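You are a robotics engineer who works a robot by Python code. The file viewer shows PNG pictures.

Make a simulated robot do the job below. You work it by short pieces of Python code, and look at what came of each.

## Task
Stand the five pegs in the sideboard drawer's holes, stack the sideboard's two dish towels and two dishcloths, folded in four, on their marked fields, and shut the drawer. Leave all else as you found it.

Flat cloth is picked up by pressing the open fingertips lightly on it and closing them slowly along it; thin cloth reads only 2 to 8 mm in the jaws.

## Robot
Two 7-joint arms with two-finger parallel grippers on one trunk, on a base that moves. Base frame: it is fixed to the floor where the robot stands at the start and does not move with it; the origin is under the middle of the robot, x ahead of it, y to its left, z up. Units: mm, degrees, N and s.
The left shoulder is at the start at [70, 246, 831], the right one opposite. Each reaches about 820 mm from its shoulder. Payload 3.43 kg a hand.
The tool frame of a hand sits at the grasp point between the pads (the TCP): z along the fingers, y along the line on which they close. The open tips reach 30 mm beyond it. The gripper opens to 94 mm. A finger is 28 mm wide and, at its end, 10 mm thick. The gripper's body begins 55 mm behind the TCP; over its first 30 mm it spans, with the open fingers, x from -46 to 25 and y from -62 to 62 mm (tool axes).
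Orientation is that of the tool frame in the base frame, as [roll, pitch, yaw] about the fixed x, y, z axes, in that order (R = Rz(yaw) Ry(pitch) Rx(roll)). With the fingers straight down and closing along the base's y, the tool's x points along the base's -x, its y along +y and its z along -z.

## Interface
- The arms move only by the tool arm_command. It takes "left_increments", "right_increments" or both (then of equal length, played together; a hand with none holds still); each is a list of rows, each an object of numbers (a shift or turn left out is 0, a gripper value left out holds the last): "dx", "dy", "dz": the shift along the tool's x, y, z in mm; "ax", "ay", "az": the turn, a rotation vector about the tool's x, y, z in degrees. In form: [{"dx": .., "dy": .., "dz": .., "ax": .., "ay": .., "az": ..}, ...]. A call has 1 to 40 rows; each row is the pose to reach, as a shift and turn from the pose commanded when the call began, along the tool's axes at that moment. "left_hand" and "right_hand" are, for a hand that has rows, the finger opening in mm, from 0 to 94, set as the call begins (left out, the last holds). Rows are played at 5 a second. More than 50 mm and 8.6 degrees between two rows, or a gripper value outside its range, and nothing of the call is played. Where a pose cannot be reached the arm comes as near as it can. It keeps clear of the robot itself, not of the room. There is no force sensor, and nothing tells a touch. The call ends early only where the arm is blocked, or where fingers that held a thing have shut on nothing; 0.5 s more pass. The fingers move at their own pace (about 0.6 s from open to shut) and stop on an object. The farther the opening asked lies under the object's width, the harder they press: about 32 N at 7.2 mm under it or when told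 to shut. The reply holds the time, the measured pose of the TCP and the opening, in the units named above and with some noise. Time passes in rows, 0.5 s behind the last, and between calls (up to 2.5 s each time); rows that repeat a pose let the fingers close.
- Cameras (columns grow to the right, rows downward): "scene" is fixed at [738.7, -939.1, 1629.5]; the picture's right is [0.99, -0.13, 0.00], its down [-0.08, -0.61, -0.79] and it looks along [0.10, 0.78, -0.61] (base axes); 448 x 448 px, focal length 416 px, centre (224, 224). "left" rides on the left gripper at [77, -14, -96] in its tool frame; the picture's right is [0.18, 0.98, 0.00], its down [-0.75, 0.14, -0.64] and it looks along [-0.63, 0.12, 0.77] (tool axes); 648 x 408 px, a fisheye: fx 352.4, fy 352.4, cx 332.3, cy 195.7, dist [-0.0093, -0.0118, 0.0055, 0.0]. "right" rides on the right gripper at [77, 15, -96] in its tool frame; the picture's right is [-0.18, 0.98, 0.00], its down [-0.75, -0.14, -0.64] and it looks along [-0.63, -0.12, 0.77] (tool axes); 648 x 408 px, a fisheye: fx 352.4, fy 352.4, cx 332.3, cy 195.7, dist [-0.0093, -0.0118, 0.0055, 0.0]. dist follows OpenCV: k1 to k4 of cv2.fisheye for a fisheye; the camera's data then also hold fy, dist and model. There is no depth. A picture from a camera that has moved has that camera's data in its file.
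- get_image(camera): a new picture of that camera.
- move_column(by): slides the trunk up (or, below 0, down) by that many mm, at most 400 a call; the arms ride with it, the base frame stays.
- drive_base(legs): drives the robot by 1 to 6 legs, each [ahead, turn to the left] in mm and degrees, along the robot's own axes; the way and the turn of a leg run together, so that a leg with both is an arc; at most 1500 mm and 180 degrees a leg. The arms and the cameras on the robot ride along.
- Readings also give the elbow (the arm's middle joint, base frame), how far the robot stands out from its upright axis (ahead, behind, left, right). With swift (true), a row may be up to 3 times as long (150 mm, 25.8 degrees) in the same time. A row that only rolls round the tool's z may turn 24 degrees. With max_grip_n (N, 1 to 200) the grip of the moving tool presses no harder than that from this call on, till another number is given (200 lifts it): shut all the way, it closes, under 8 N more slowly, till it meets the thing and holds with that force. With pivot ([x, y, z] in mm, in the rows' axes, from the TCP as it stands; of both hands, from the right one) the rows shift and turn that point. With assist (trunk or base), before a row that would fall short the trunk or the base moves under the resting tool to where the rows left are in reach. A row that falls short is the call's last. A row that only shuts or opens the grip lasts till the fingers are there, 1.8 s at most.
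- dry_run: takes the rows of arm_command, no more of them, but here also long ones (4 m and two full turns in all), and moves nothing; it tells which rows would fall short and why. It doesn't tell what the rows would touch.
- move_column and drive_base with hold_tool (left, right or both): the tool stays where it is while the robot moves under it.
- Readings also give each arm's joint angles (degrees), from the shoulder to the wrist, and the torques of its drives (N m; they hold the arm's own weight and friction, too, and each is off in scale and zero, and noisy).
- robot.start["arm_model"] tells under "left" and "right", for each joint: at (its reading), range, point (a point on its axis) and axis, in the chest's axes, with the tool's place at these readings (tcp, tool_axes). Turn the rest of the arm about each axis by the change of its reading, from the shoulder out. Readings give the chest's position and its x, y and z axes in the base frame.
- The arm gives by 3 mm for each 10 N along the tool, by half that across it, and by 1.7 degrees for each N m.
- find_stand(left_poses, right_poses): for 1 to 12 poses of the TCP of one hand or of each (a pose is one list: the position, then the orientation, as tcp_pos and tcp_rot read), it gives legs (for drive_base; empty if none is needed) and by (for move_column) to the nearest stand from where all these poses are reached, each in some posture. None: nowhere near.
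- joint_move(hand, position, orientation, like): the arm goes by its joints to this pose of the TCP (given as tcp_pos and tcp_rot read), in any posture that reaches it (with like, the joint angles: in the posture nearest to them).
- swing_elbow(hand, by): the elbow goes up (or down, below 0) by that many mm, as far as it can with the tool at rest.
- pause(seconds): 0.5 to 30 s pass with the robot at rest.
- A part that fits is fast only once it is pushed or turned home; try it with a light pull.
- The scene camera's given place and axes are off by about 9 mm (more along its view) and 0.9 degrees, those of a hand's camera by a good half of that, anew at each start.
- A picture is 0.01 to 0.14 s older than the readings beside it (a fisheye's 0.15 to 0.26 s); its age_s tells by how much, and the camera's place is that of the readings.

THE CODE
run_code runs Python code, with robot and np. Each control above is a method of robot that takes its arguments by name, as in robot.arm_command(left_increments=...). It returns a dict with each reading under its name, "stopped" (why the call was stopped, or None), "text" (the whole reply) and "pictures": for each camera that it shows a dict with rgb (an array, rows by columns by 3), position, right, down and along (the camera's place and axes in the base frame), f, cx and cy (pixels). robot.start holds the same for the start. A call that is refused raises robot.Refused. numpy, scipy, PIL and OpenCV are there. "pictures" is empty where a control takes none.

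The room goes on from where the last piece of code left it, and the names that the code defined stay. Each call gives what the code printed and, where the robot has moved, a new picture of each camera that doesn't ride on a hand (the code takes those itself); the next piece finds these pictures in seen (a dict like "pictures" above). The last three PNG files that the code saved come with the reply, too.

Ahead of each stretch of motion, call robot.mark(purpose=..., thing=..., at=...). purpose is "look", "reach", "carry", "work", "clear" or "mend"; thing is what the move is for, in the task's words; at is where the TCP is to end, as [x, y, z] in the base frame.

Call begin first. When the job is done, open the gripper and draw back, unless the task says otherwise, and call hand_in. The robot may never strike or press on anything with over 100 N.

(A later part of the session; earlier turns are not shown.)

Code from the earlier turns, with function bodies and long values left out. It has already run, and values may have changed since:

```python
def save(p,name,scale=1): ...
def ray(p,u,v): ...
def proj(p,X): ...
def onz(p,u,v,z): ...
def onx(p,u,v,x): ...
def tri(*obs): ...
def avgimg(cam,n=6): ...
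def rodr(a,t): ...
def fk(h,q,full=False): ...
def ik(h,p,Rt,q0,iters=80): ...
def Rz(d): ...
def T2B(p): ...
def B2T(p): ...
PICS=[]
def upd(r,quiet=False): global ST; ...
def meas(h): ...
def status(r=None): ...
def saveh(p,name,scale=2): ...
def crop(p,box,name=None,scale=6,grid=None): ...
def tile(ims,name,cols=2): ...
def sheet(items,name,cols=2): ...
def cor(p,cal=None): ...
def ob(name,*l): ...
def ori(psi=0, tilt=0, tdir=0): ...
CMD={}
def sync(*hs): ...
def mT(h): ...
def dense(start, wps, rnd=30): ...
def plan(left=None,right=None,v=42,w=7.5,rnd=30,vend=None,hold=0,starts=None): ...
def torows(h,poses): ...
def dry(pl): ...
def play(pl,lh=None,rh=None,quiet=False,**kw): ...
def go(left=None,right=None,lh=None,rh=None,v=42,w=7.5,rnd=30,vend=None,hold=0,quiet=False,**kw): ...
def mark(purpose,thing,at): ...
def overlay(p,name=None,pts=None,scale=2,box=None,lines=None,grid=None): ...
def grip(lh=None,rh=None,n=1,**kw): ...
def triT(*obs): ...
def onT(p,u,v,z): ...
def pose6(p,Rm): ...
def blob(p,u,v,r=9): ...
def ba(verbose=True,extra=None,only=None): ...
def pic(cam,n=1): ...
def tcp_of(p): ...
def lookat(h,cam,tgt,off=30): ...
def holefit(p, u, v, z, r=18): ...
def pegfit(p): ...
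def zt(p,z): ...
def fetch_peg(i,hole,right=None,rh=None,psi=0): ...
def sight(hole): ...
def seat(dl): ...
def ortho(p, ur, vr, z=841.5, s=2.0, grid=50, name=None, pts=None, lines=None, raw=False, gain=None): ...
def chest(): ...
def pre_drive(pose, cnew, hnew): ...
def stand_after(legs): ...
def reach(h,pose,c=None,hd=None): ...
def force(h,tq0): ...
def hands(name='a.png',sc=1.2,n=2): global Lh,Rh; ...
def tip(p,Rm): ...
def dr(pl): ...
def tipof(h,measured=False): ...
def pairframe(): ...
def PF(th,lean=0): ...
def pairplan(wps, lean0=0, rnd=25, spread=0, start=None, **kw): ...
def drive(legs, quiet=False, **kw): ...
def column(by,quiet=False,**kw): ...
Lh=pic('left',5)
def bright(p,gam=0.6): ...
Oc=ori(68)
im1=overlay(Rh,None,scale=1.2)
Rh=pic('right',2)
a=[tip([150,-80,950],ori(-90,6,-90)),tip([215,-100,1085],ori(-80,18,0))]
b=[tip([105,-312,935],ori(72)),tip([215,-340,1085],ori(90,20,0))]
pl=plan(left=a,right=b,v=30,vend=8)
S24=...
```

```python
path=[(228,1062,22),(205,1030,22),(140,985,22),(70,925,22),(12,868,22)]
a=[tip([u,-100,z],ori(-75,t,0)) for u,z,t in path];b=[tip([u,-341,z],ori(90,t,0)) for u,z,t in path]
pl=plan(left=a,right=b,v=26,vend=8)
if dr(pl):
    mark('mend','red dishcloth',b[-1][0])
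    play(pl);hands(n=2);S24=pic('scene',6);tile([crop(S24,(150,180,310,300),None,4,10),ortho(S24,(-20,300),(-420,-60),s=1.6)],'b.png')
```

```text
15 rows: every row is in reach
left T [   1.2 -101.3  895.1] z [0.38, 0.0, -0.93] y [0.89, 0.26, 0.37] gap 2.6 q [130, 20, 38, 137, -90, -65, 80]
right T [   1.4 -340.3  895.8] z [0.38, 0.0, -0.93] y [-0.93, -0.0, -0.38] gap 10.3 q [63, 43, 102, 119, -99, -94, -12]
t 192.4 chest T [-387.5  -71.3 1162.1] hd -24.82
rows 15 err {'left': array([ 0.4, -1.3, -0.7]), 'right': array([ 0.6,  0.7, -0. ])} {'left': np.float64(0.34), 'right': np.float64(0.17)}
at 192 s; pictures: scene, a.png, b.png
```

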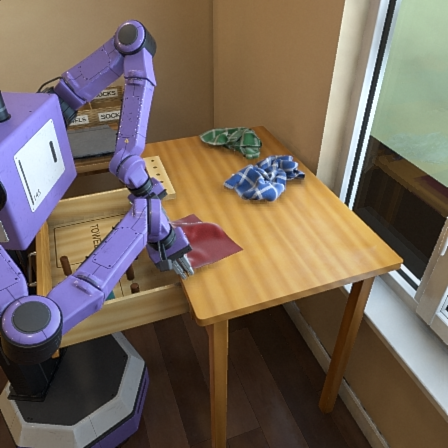

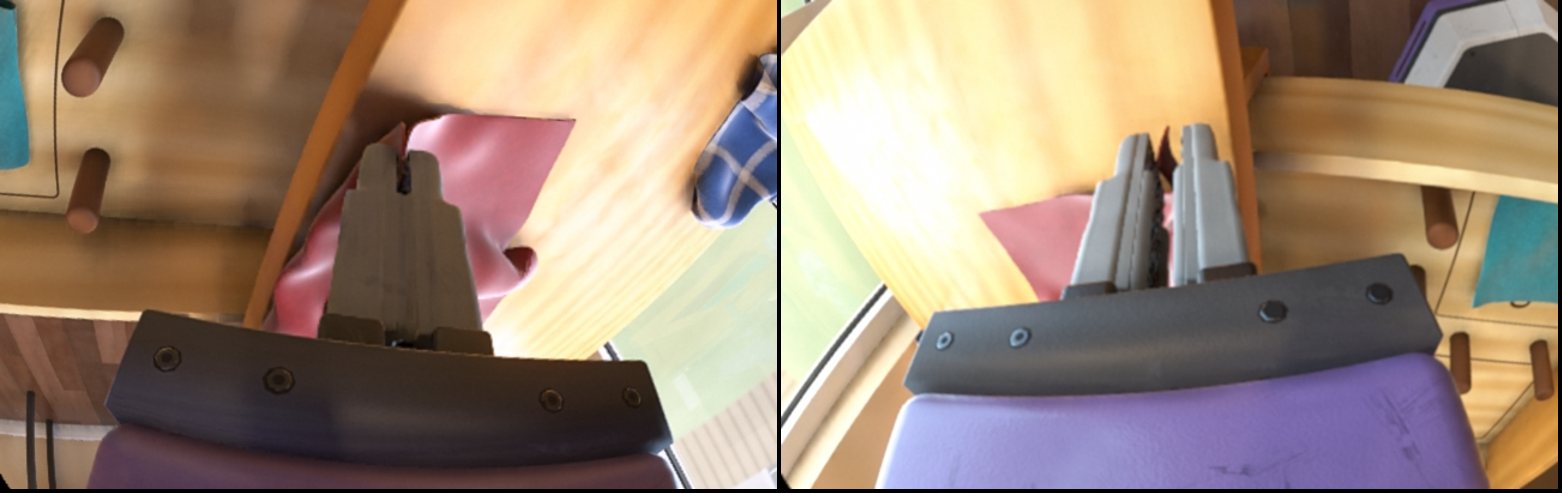

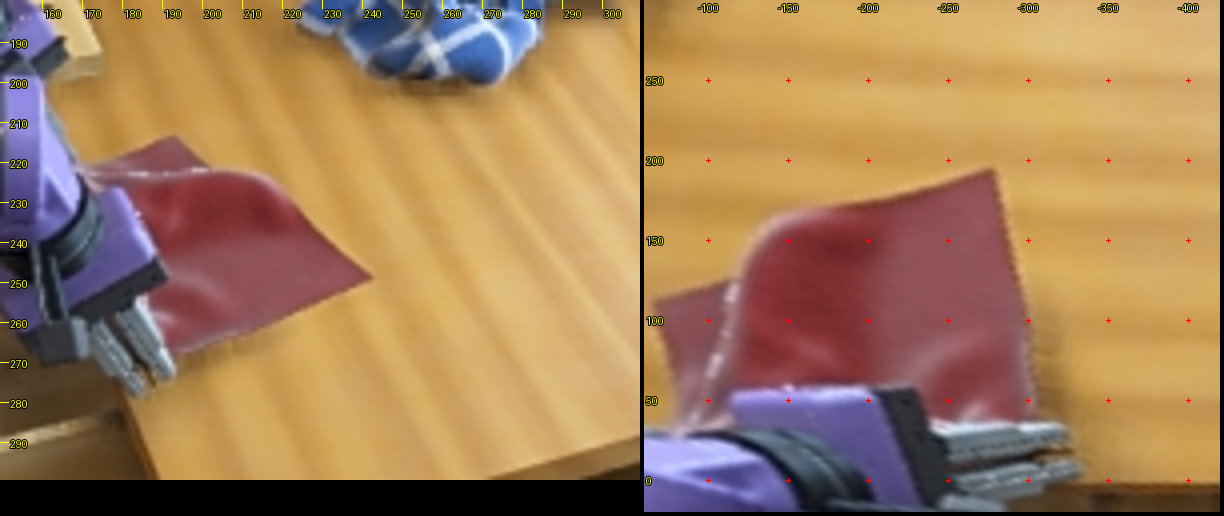

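```python
pl=plan(right=[tip([-5,-362,880],ori(90,22,0)),tip([30,-345,930],ori(98,8,0)),tip([70,-310,925],ori(103))],v=25,rnd=15,vend=10);pl['right']=[CMD['right']]*2+pl['right']
mark('mend','red dishcloth',[70,-290,870])
play(pl,rh=44);hands(n=3);S24=pic('scene',6);tile([ortho(Rh,(-60,260),(-380,-160),s=2.5),ortho(S24,(-60,260),(-380,-160),s=2.5)],'b.png')
```

```text
left T [   1.1 -101.6  895.4] z [0.38, 0.0, -0.93] y [0.89, 0.26, 0.37] gap 2.6 q [130, 20, 39, 137, -89, -65, 80]
right T [  70.2 -309.7  955.5] z [0.0, 0.0, -1.0] y [-0.97, -0.23, -0.0] gap 44.4 q [79, 19, 101, 86, -61, -118, -23]
t 195.2 chest T [-387.5  -71.5 1161.4] hd -24.82
rows 10 err {'right': array([0.2, 0.3, 0.5])} {'right': np.float64(0.28)}
at 195 s; pictures: scene, a.png, b.png
```

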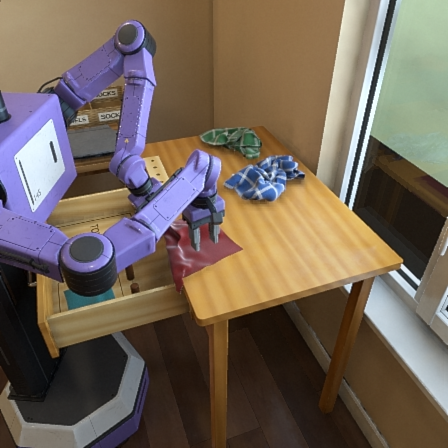

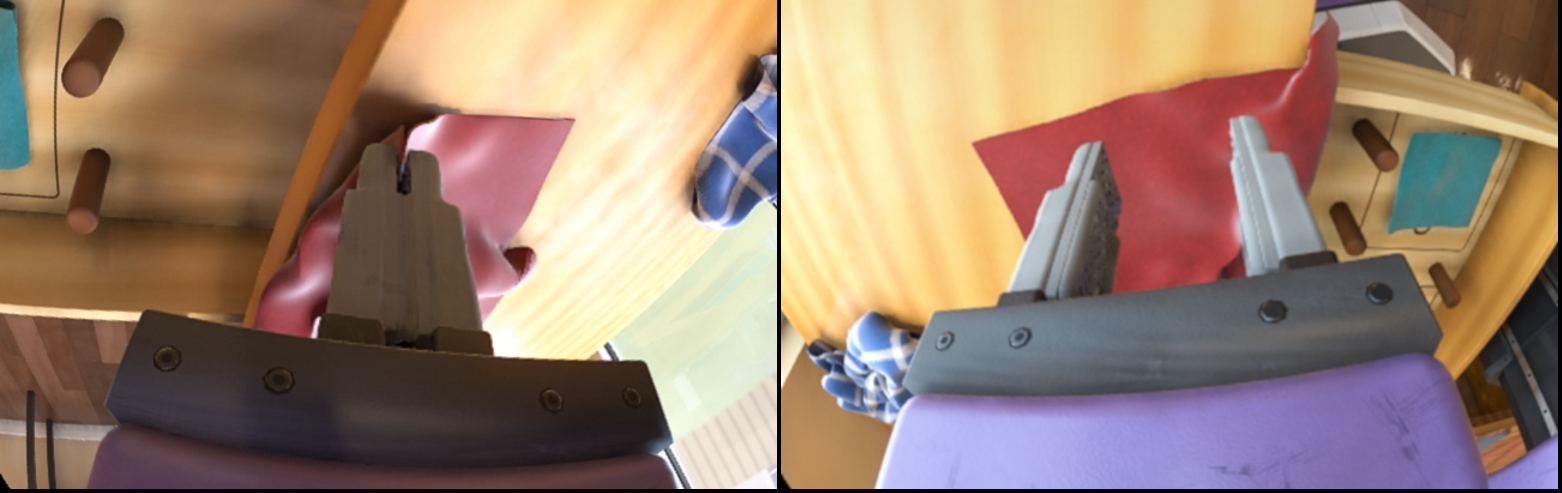

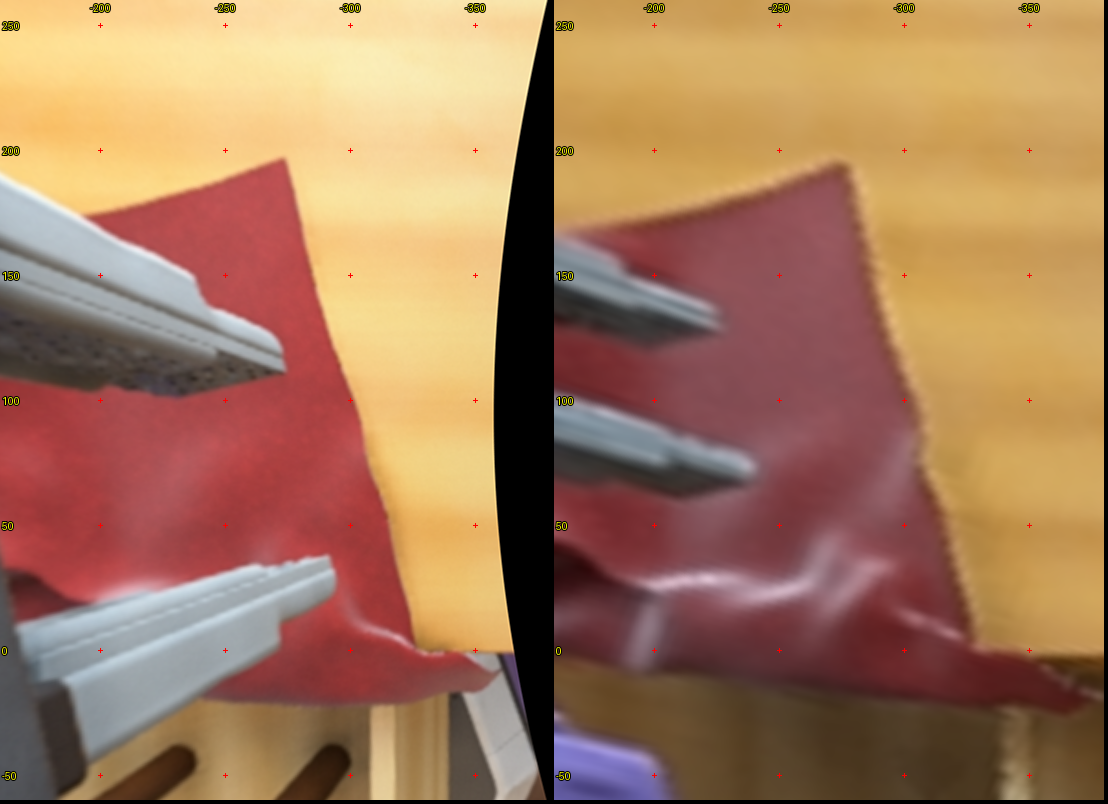

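```python
Oc=ori(105)
go(right=[tip([66,-290,880],Oc),tip([66,-290,838.7],Oc)],rh=40,v=25,vend=4,rnd=15,quiet=True)
Rh=pic('right',2);im1=overlay(Rh,None,scale=1.2)
grip(rh=0,n=1,max_grip_n=20)
Rh=pic('right',2);tile([im1,overlay(Rh,None,scale=1.2)],'a.png')
```

```text
left T [   0.5 -101.3  895.6] z [0.38, 0.0, -0.92] y [0.89, 0.26, 0.37] gap 2.6 q [130, 20, 39, 137, -89, -65, 80]
right T [  67.1 -289.1  871.5] z [0.01, 0.0, -1.0] y [-0.97, -0.26, -0.01] gap 2.6 q [70, 17, 98, 84, -74, -110, -29]
t 199.1 chest T [-388.2  -71.1 1161.1] hd -24.82
rows 1 err {'right': array([1.1, 0.9, 2.8])} {'right': np.float64(0.32)}
at 199 s; pictures: scene, a.png
```

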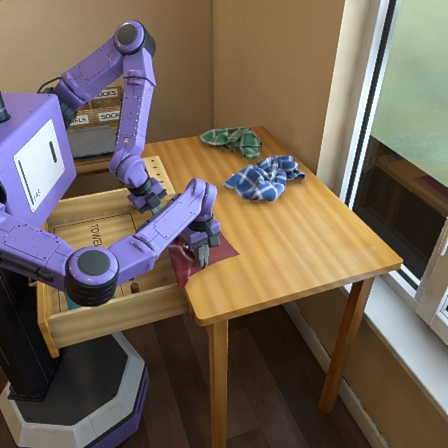

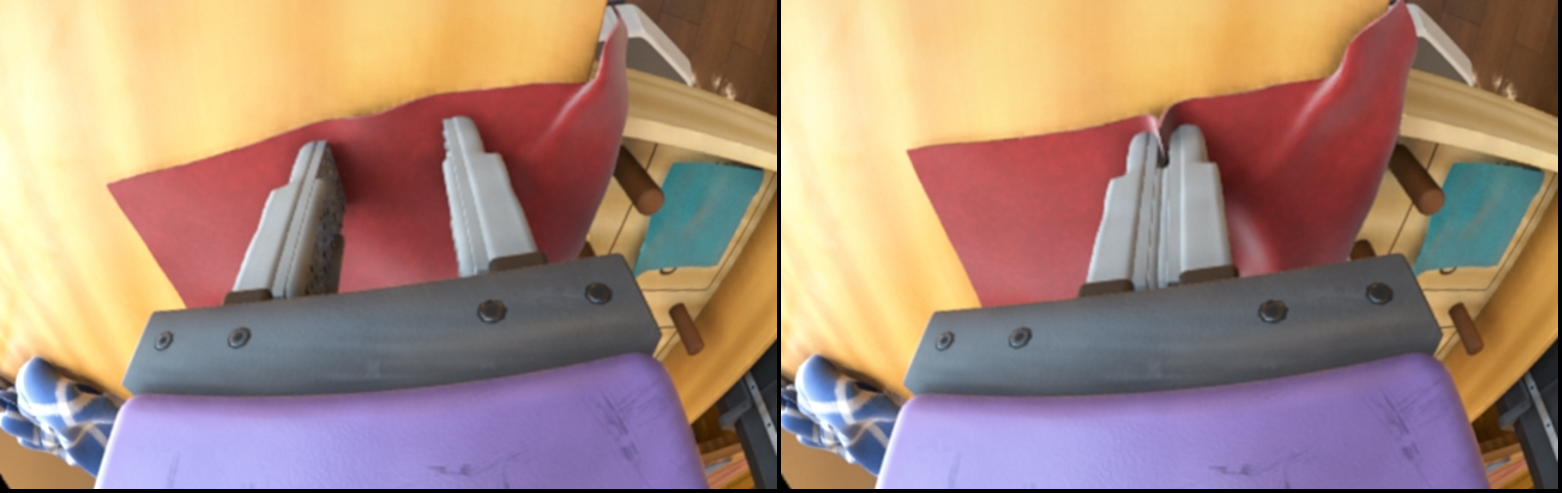

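```python
def lean(Rm,t,tdir=0): return rodr([np.sin(np.radians(tdir)),-np.cos(np.radians(tdir)),0],np.radians(t))@Rm
a=[tip([30,-88,940],lean(ori(-76,5,-80),15)),tip([182,-125,985],lean(ori(-90,8,-90),14))]
b=[tip([75,-295,935],ori(102,3,0)),tip([182,-343,984],ori(90,14,0))]
pl=plan(left=a,right=b,v=28,vend=8)
if dr(pl):
    mark('mend','red dishcloth',b[-1][0])
    play(pl);hands(n=2);S24=pic('scene',4);crop(S24,(170,150,330,300),'b.png',4,10)
```

```text
12 rows: every row is in reach
left T [ 175.4 -121.9 1013.9] z [0.24, -0.14, -0.96] y [0.97, 0.01, 0.24] gap 2.6 q [132, 41, 46, 109, -58, -69, 9]
right T [ 175.3 -343.  1013.7] z [0.24, 0.01, -0.97] y [-0.97, -0.0, -0.24] gap 2.6 q [84, 11, 106, 65, -74, -107, -29]
t 202.1 chest T [-387.5  -71.3 1161.9] hd -24.82
rows 12 err {'left': array([ 0.6, -1.1,  0.1]), 'right': array([ 0.6, -0. ,  0.6])} {'left': np.float64(0.35), 'right': np.float64(0.33)}
at 203 s; pictures: scene, a.png, b.png
```

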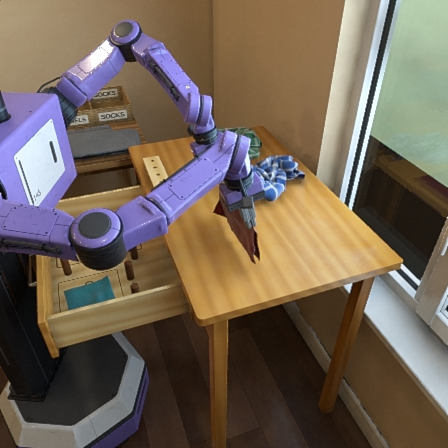

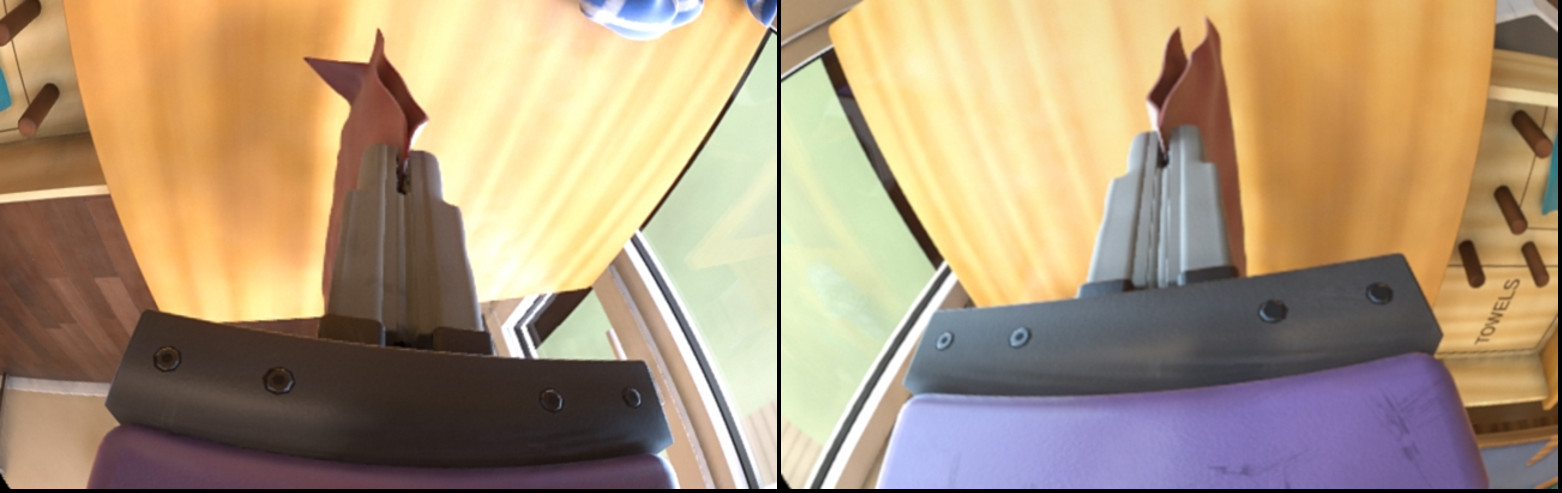

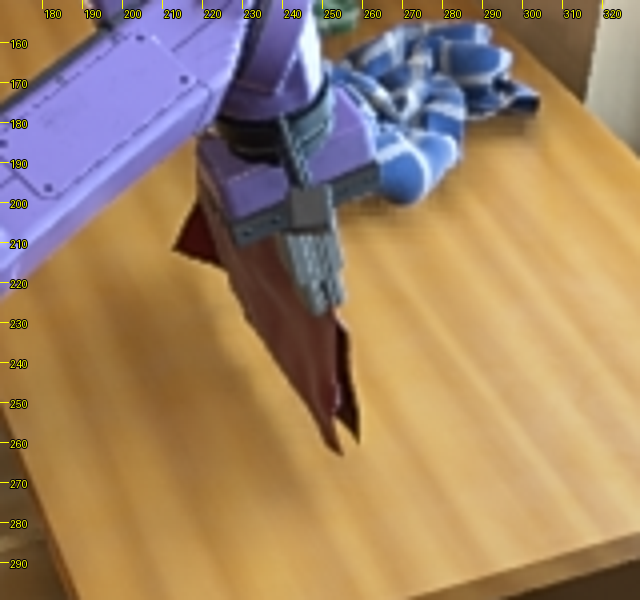

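```python
c,th,sep=pairframe();print(c,th,sep)
pl=pairplan([([45,-228,968],0,0),([50,-228,948],0,-5),([72,-228,932],0,-8),([108,-228,900],0,-12),([132,-228,868],0,-12),([144,-228,847],0,-10)],lean0=14,v=24,vend=6,rnd=15)
if dr(pl):
    mark('work','red dishcloth',[144,-228,877])
    play(pl);hands(n=2);S24=pic('scene',4);crop(S24,(150,180,310,300),'b.png',4,10)
```

```text
[ 182.  -234.   984.5] 0.0 218.0022935659164
15 rows: every row is in reach
left T [ 149.4 -115.6  876.6] z [-0.17, -0.14, -0.98] y [0.99, 0.0, -0.17] gap 2.6 q [110, 40, 47, 95, -43, -66, -8]
right T [ 149.5 -336.8  876.7] z [-0.17, 0.01, -0.98] y [-0.98, 0.0, 0.17] gap 2.6 q [78, -7, 97, 31, -63, -115, -39]
t 206.7 chest T [-387.4  -71.1 1160.9] hd -24.82
rows 15 err {'left': array([ 0.1, -0.8, -0.1]), 'right': array([0.5, 0.2, 0.6])} {'left': np.float64(0.12), 'right': np.float64(0.32)}
at 207 s; pictures: scene, a.png, b.png
```

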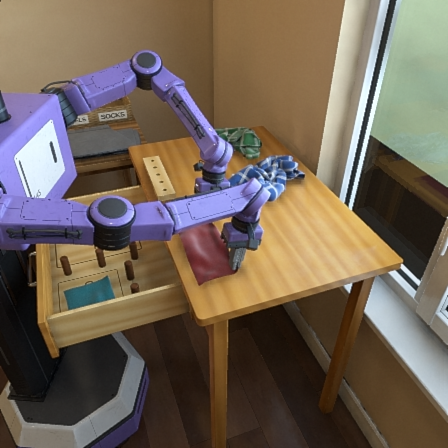

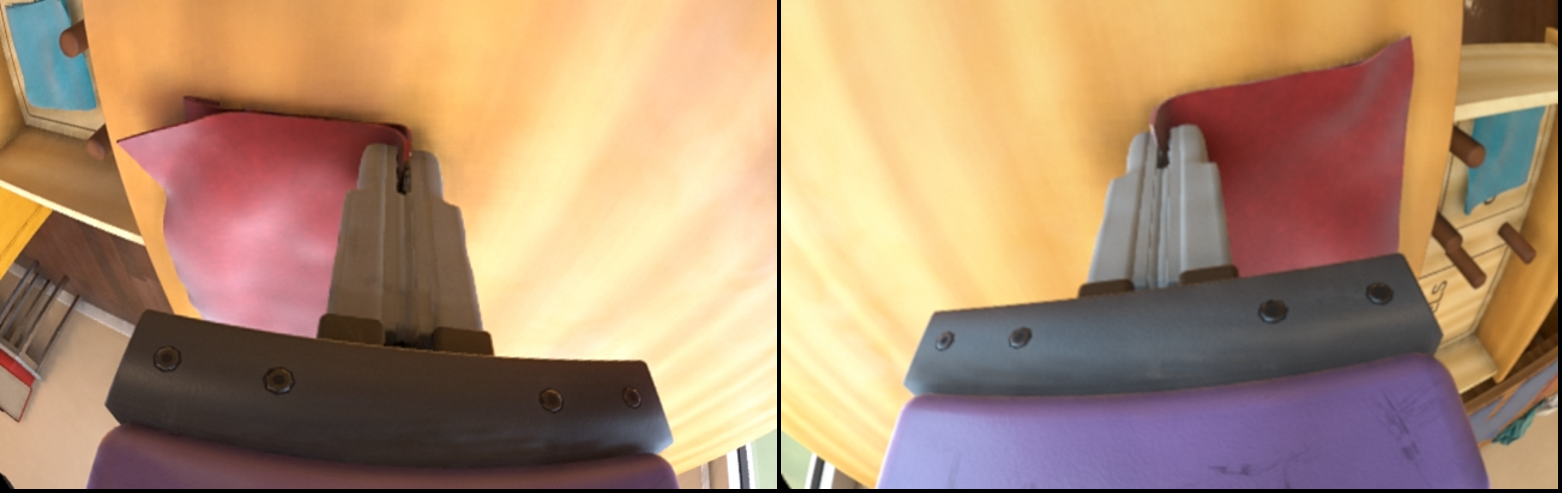

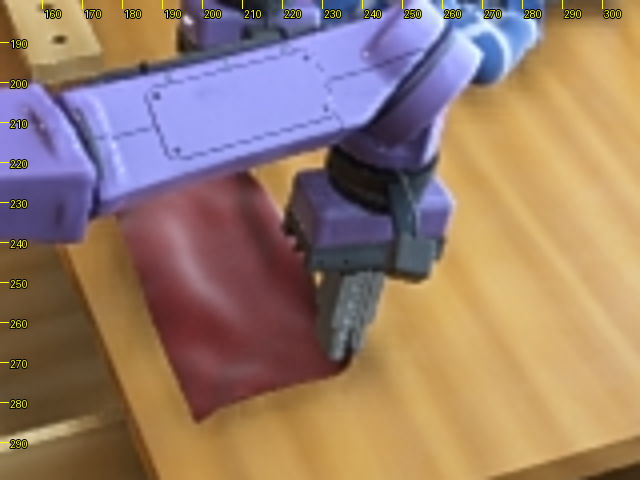

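```python
mark('clear','red dishcloth',[165,-228,960])
pl=pairplan([([166,-228,849],0,-2),([160,-228,915],0,0)],lean0=-10,v=18,rnd=6,vend=18);pl={h:[CMD[h]]*2+x for h,x in pl.items()}
play(pl,lh=16,rh=16)
hands();S23=pic('scene',4)
tile([ortho(p,(-20,220),(-400,-60),s=1.5) for p in (S23,Lh,Rh)],'b.png',3)
```

```text
left T [ 159.9 -115.6  945.1] z [0.0, -0.14, -0.99] y [1.0, 0.0, 0.0] gap 15.6 q [122, 42, 46, 103, -50, -67, 0]
right T [ 160.7 -336.8  945.2] z [0.01, 0.0, -1.0] y [-1.0, 0.0, -0.01] gap 15.6 q [83, 4, 99, 52, -64, -112, -32]
t 209.1 chest T [-387.5  -71.4 1162.6] hd -24.82
rows 8 err {'left': array([-0. , -0.8, -0.1]), 'right': array([0.6, 0.2, 0.6])} {'left': np.float64(0.25), 'right': np.float64(0.39)}
at 209 s; pictures: scene, a.png, b.png
```

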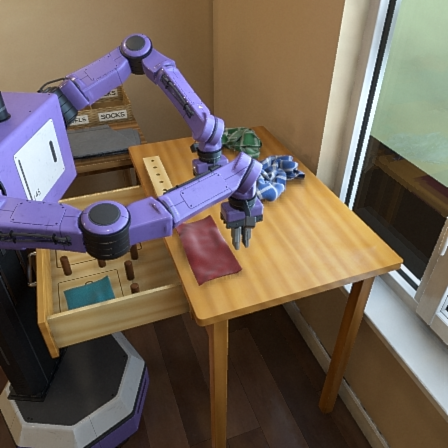

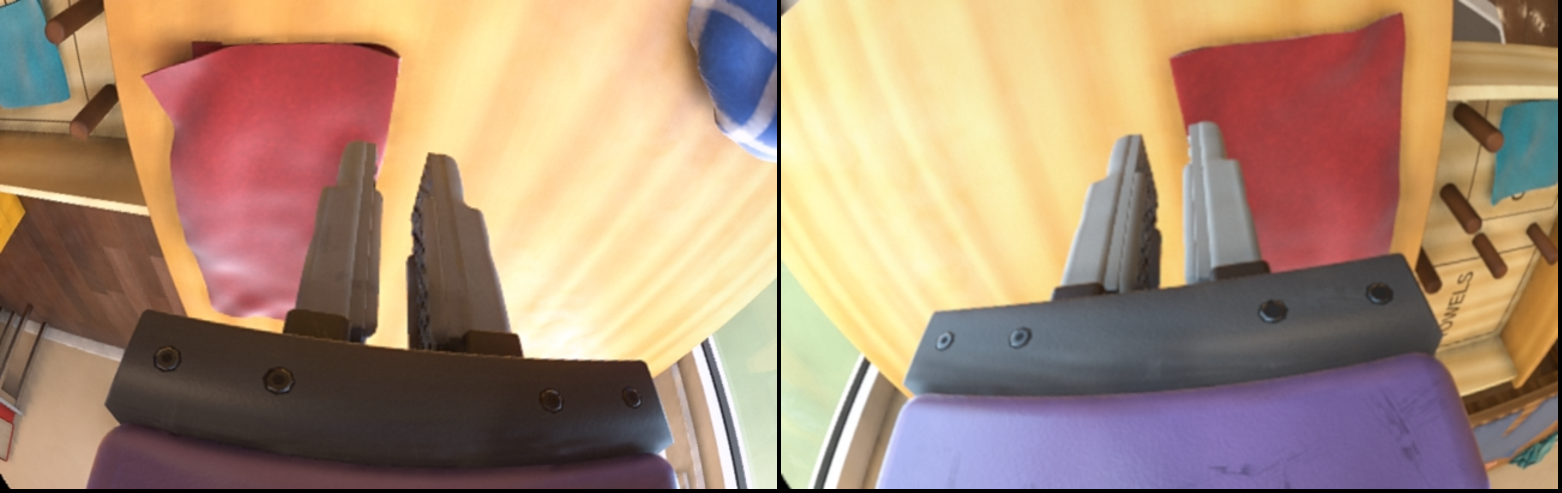

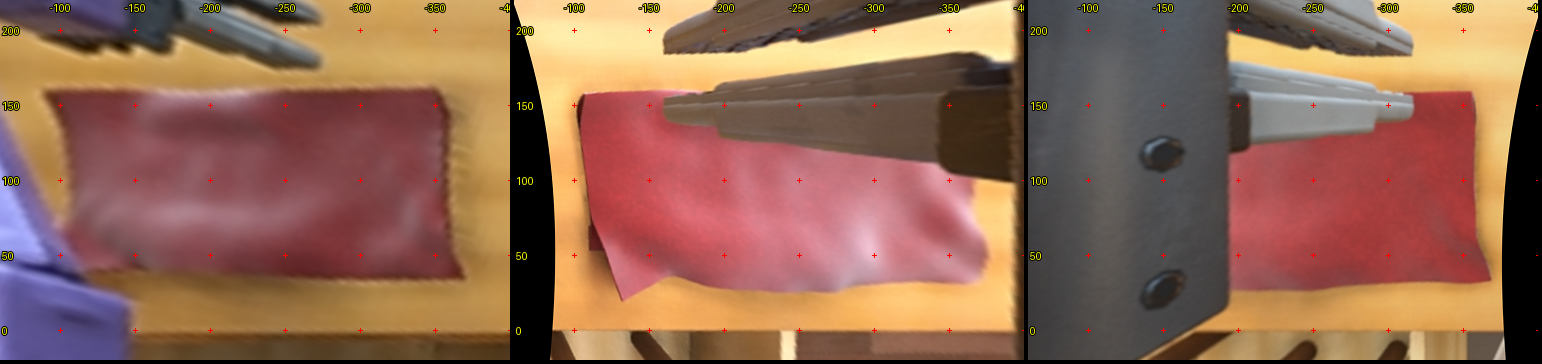

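```python
Lh=pic('left',6);Rh=pic('right',6)
crop(bright(Lh,.7),(105,20,345,130),'a.png',6,20)
Lprev=[p for p in PICS if p['cam']=='left'][-3]
crop(bright(Lprev,.7),(90,65,350,170),'b.png',6,20)
crop(bright(Rh,.7),(315,0,535,100),'c.png',6,20)
```

```text
at 209 s; pictures: a.png, b.png, c.png
```

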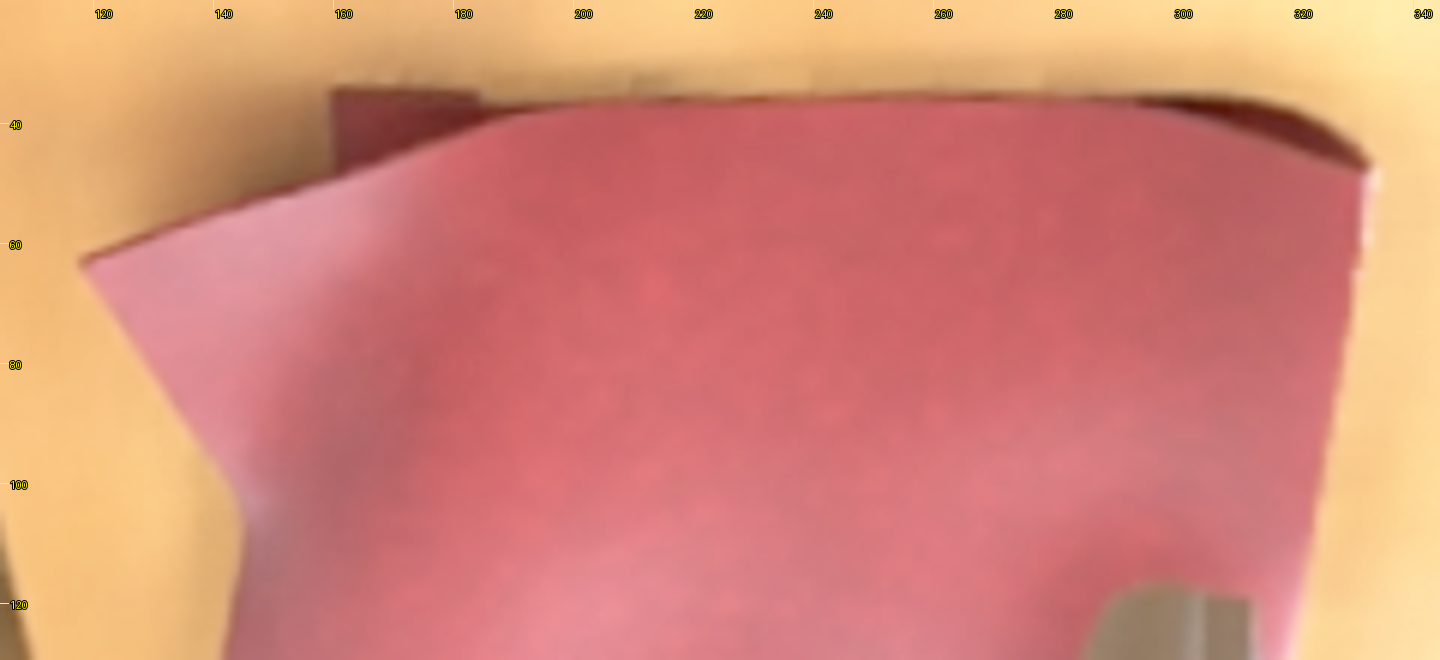

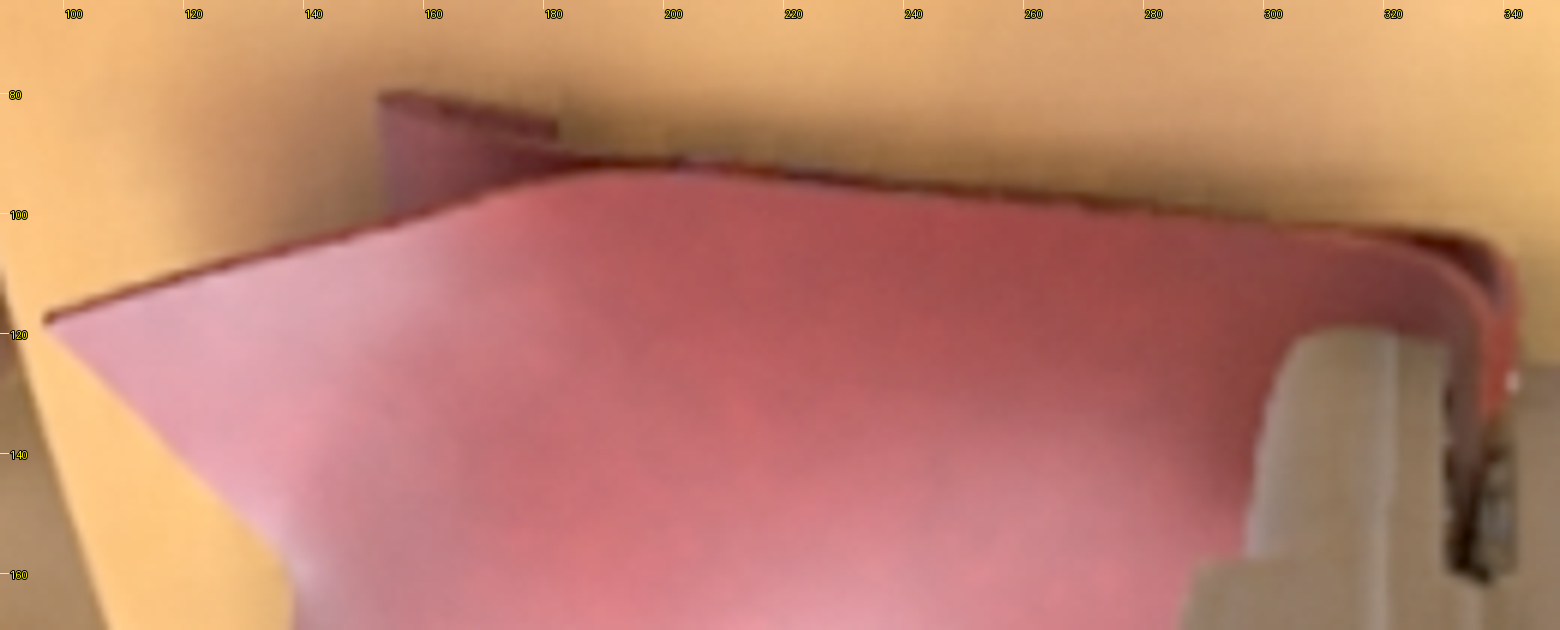

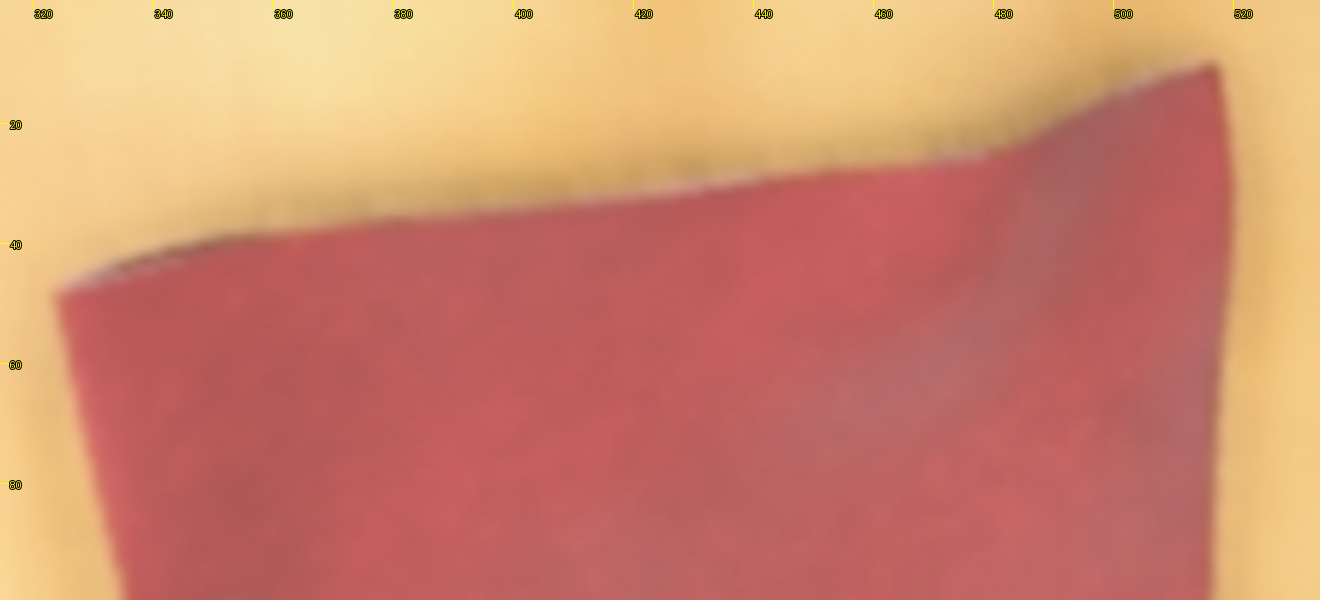

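```python
OL=ori(-180,10,180);OV=ori(0)
a=[tip([190,-150,935],ori(-130,8,200)),tip([200,-200,930],ori(-165,10,180)),tip([200,-205,930],ori(-170,10,180))]
b=[tip([95,-300,915],ori(45,6,0)),tip([92,-232,875],ori(0,5,0)),tip([92,-232,842.3],ori(0,5,0))]
pl=plan(left=a,right=b,rnd=15,vend=3)
if dr(pl):
    mark('mend','red dishcloth',[92,-232,872])
    play(pl,lh=70,rh=94);hands('c.png',sc=1.0)
    go(right=[tip([19,-232,842.3],ori(0,5,0))],v=16,vend=6)
    hands();S23=pic('scene',6);crop(bright(S23,.8),(150,200,260,310),'b.png',7,10)
```

```text
16 rows: every row is in reach
left T [ 205.4 -205.9  959.6] z [-0.17, 0.0, -0.99] y [0.17, -0.98, -0.03] gap 70.4 q [101, 20, 67, 62, -32, -100, -77]
right T [  90.1 -231.5  873.1] z [0.09, 0.0, -1.0] y [-0.0, 1.0, 0.0] gap 93.9 q [83, 8, 82, 80, -72, -92, 76]
t 212.7 chest T [-387.7  -71.3 1162.8] hd -24.82
rows 16 err {'left': array([ 0.2, -0.9,  0.1]), 'right': array([0.7, 0.5, 0.9])} {'left': np.float64(0.4), 'right': np.float64(0.38)}
left T [ 205.6 -205.8  959.5] z [-0.17, 0.0, -0.99] y [0.18, -0.98, -0.03] gap 70.4 q [101, 20, 67, 62, -32, -100, -77]
right T [  16.9 -231.7  873.3] z [0.09, 0.0, -1.0] y [-0.0, 1.0, 0.0] gap 93.9 q [84, 18, 80, 100, -75, -91, 87]
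t 214.7 chest T [-387.4  -71.2 1161.5] hd -24.82
rows 7 err {'right': array([0.5, 0.3, 1.1])} {'right': np.float64(0.43)}
at 215 s; pictures: scene, c.png, a.png, b.png
```

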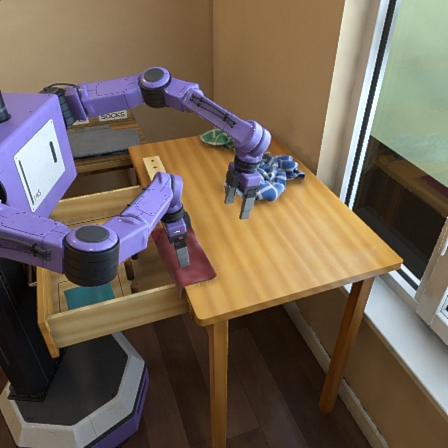

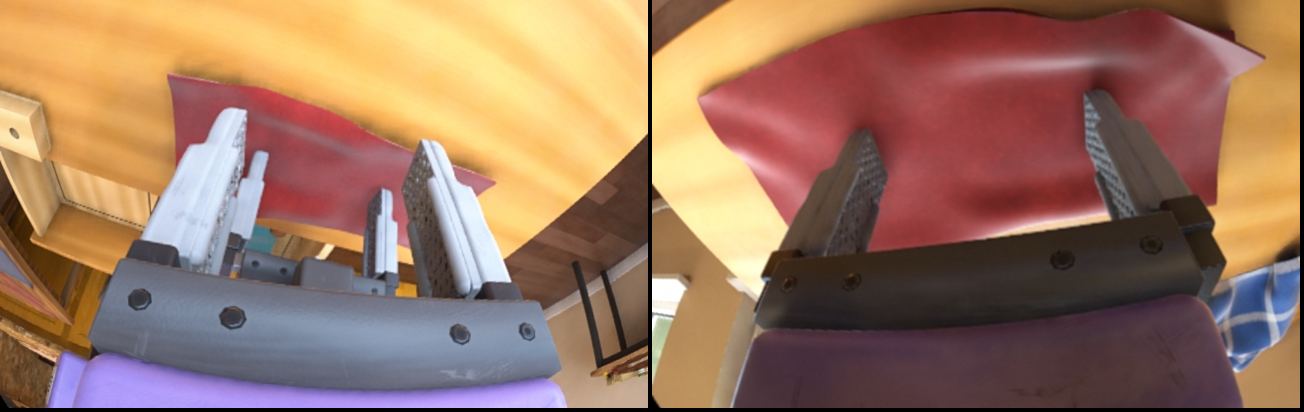

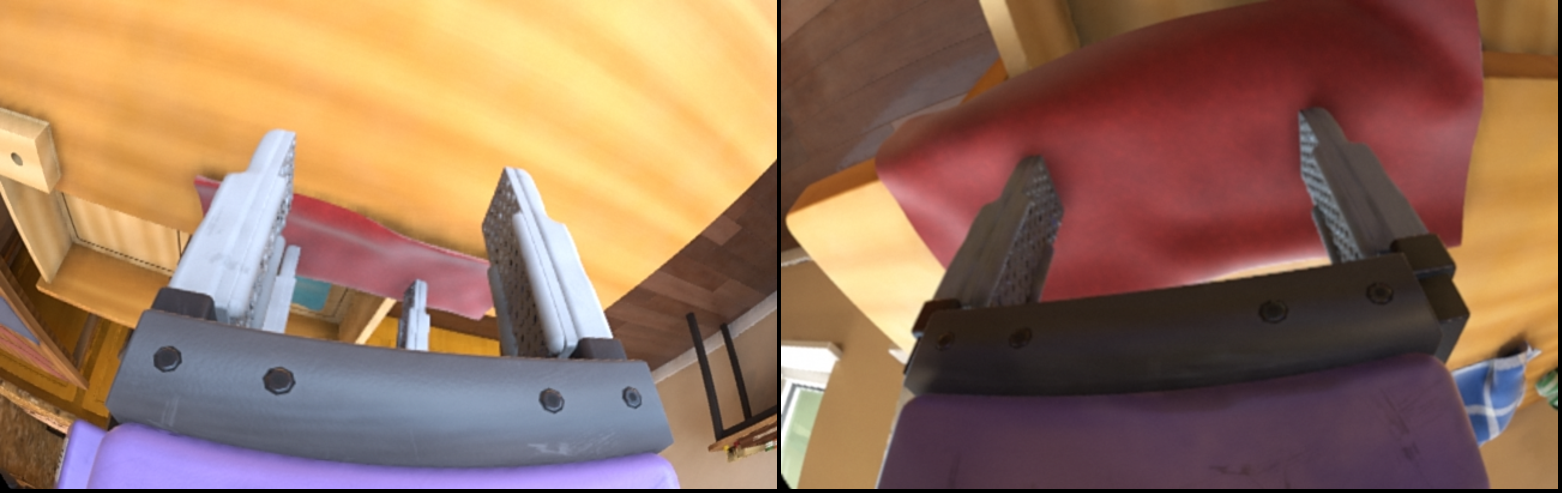

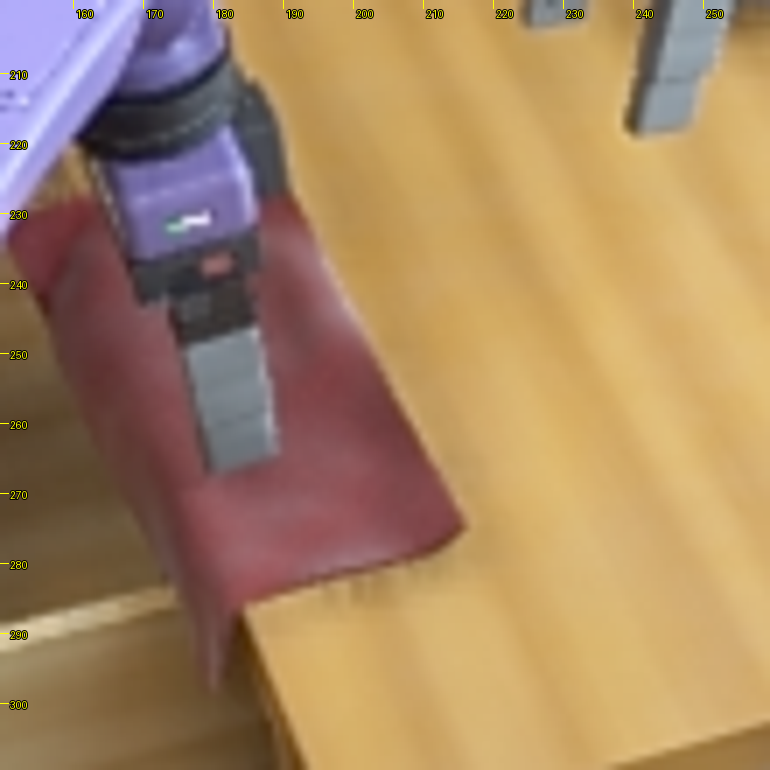

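```python
go(right=[tip([104,-232,842.3],ori(0,5,0))],v=16,vend=6)
hands(n=3);S23=pic('scene',6);crop(bright(S23,.8),(160,200,270,310),'b.png',7,10)
```

```text
left T [ 205.6 -205.8  959.5] z [-0.17, 0.0, -0.99] y [0.18, -0.98, -0.03] gap 70.4 q [101, 20, 67, 62, -32, -100, -77]
right T [ 102.  -231.2  873.3] z [0.09, 0.0, -1.0] y [-0.0, 1.0, 0.0] gap 93.9 q [83, 6, 82, 76, -72, -91, 73]
t 217.3 chest T [-387.4  -71.2 1162.1] hd -24.82
rows 8 err {'right': array([0.6, 0.8, 1.1])} {'right': np.float64(0.25)}
at 217 s; pictures: scene, a.png, b.png
```

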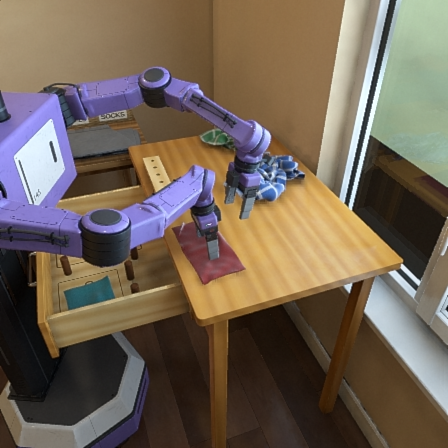

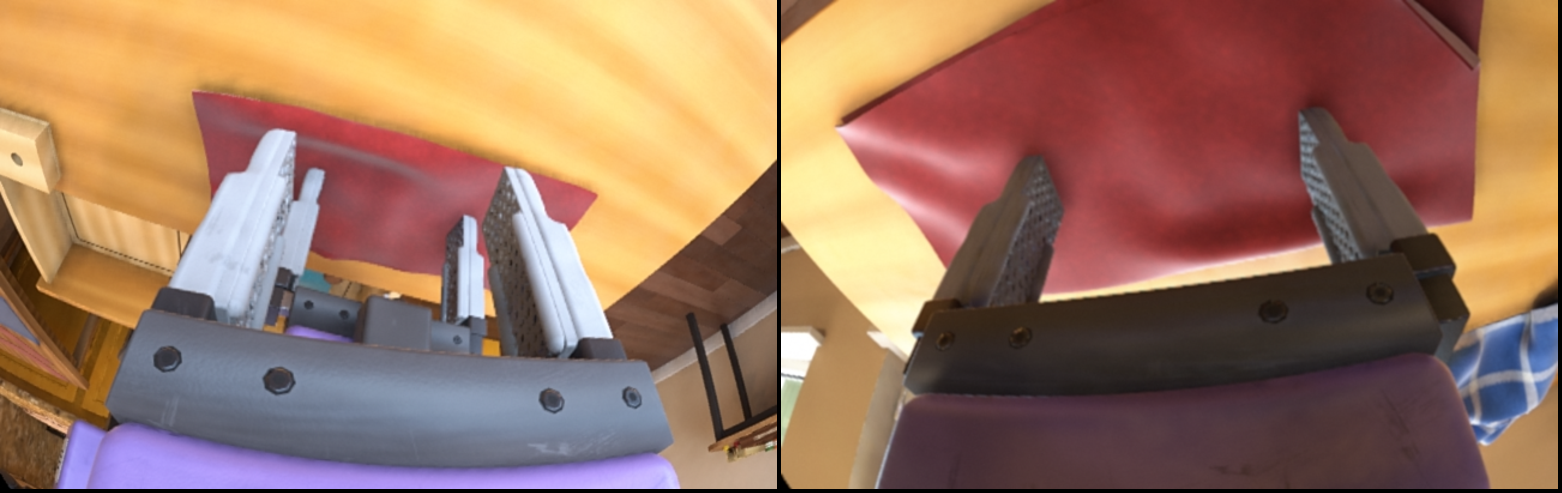

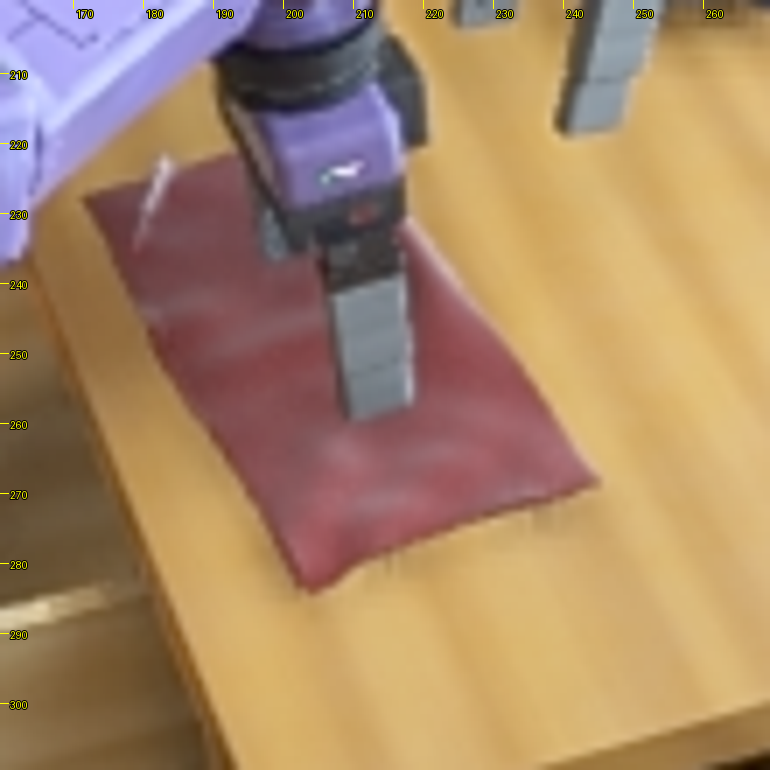

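```python
OR_=ori(0,10,0)
mark('reach','red dishcloth',[65,-233,872])
go(left=[tip([180,-215,915],ori(-175,10,180)),tip([158,-231,885],OL)],right=[tip([100,-232,870],ori(0,6,0)),tip([64,-233,885],OR_)],v=20,vend=8,quiet=True)
hands(n=4);tile([ortho(p,(0,220),(-400,-70),z=843,s=2.2) for p in (Lh,Rh)],'b.png',2)
```

```text
at 219 s; pictures: scene, a.png, b.png
```

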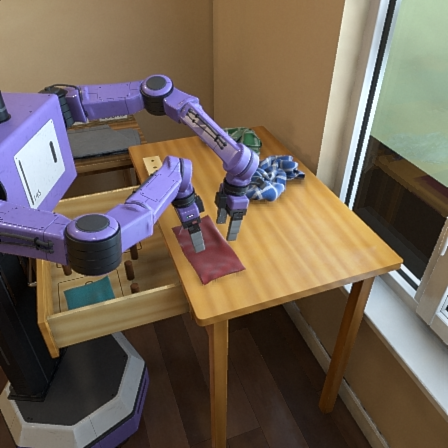

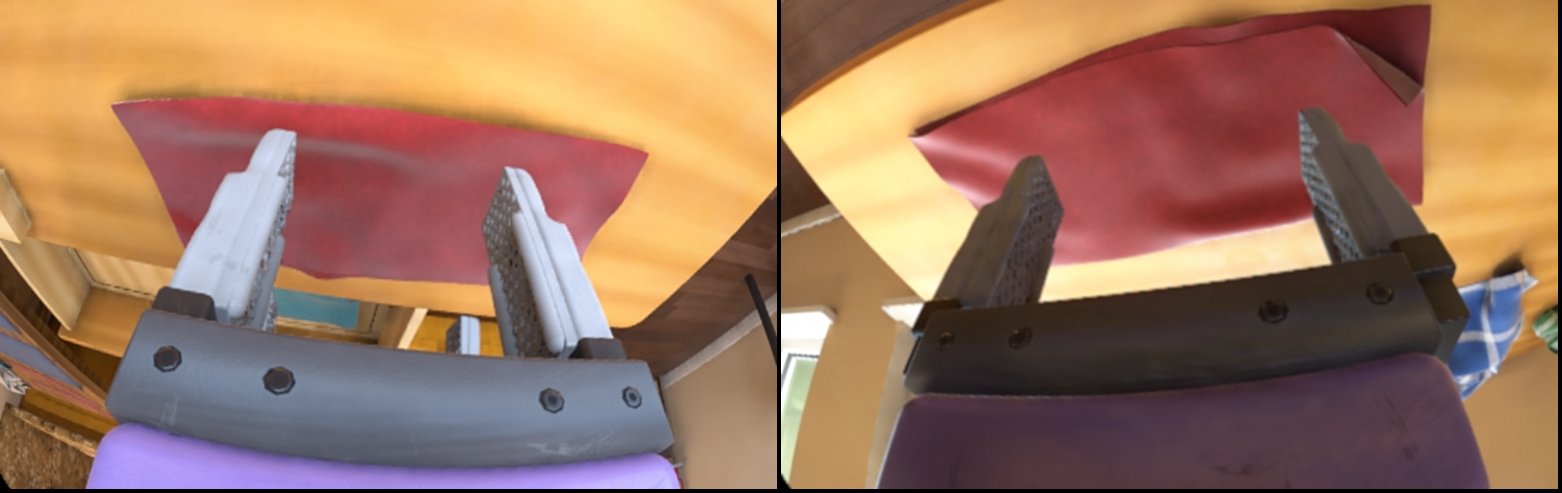

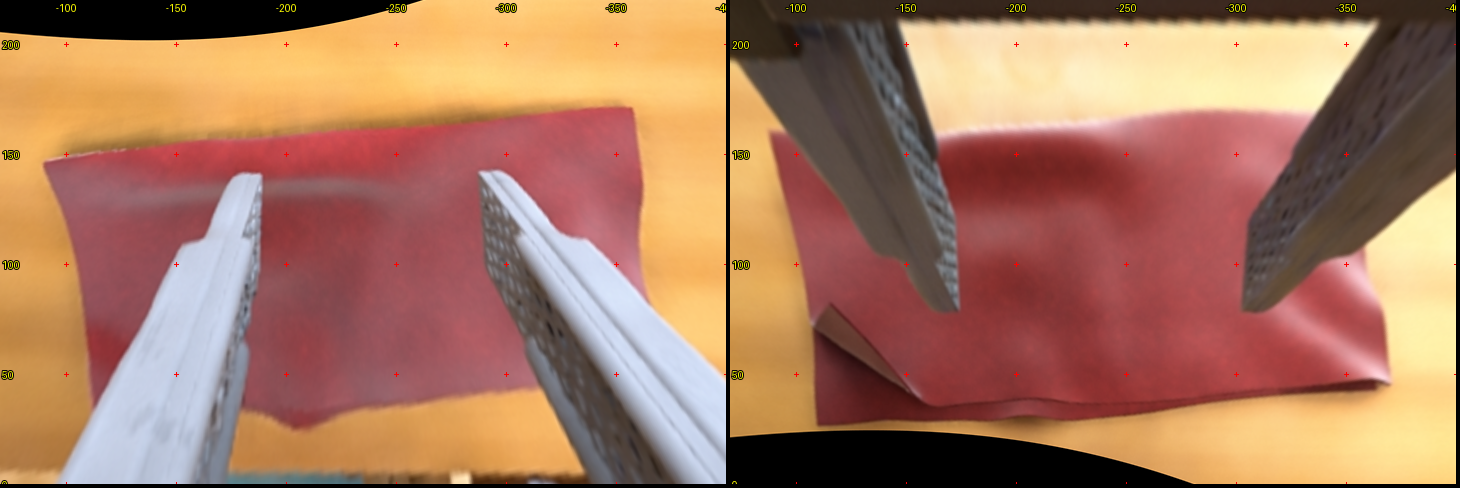

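```python
OL=ori(-175,10,185);OR_=ori(5,10,5)
a=[tip([141,-229,865],OL),tip([140,-229,842.3],OL)];b=[tip([57,-236.5,865],OR_),tip([57,-236.5,842.0],OR_)]
go(left=a,right=b,lh=66,rh=66,v=12,vend=3,rnd=5)
mark('work','red dishcloth',a[-1][0])
r=grip(lh=0,rh=0,n=1,max_grip_n=7.5)
hands(n=3)
```

```text
left T [ 145.9 -229.3  874.1] z [-0.17, -0.02, -0.99] y [0.09, -1.0, 0.0] gap 66.4 q [94, 20, 66, 72, -44, -85, -79]
right T [  52.5 -236.5  874.3] z [0.17, 0.02, -0.98] y [-0.09, 1.0, 0.0] gap 66.0 q [83, 16, 82, 95, -80, -88, 78]
t 220.8 chest T [-388.4  -70.9 1162. ] hd -24.82
rows 7 err {'left': array([ 0.7, -0.7,  2.3]), 'right': array([0.7, 0.5, 2.8])} {'left': np.float64(0.34), 'right': np.float64(0.16)}
left T [ 145.2 -230.   874.2] z [-0.17, -0.02, -0.99] y [0.09, -1.0, 0.0] gap 14.3 q [94, 20, 66, 72, -44, -85, -79]
right T [  52.1 -236.3  874.4] z [0.18, 0.02, -0.98] y [-0.09, 1.0, 0.0] gap 13.9 q [83, 16, 81, 95, -80, -88, 78]
t 225.2 chest T [-388.5  -71.2 1161.8] hd -24.82
rows 1 err {'left': array([ 0. , -1.4,  2.4]), 'right': array([0.3, 0.7, 2.9])} {'left': np.float64(0.32), 'right': np.float64(0.3)}
at 225 s; pictures: scene, a.png
```

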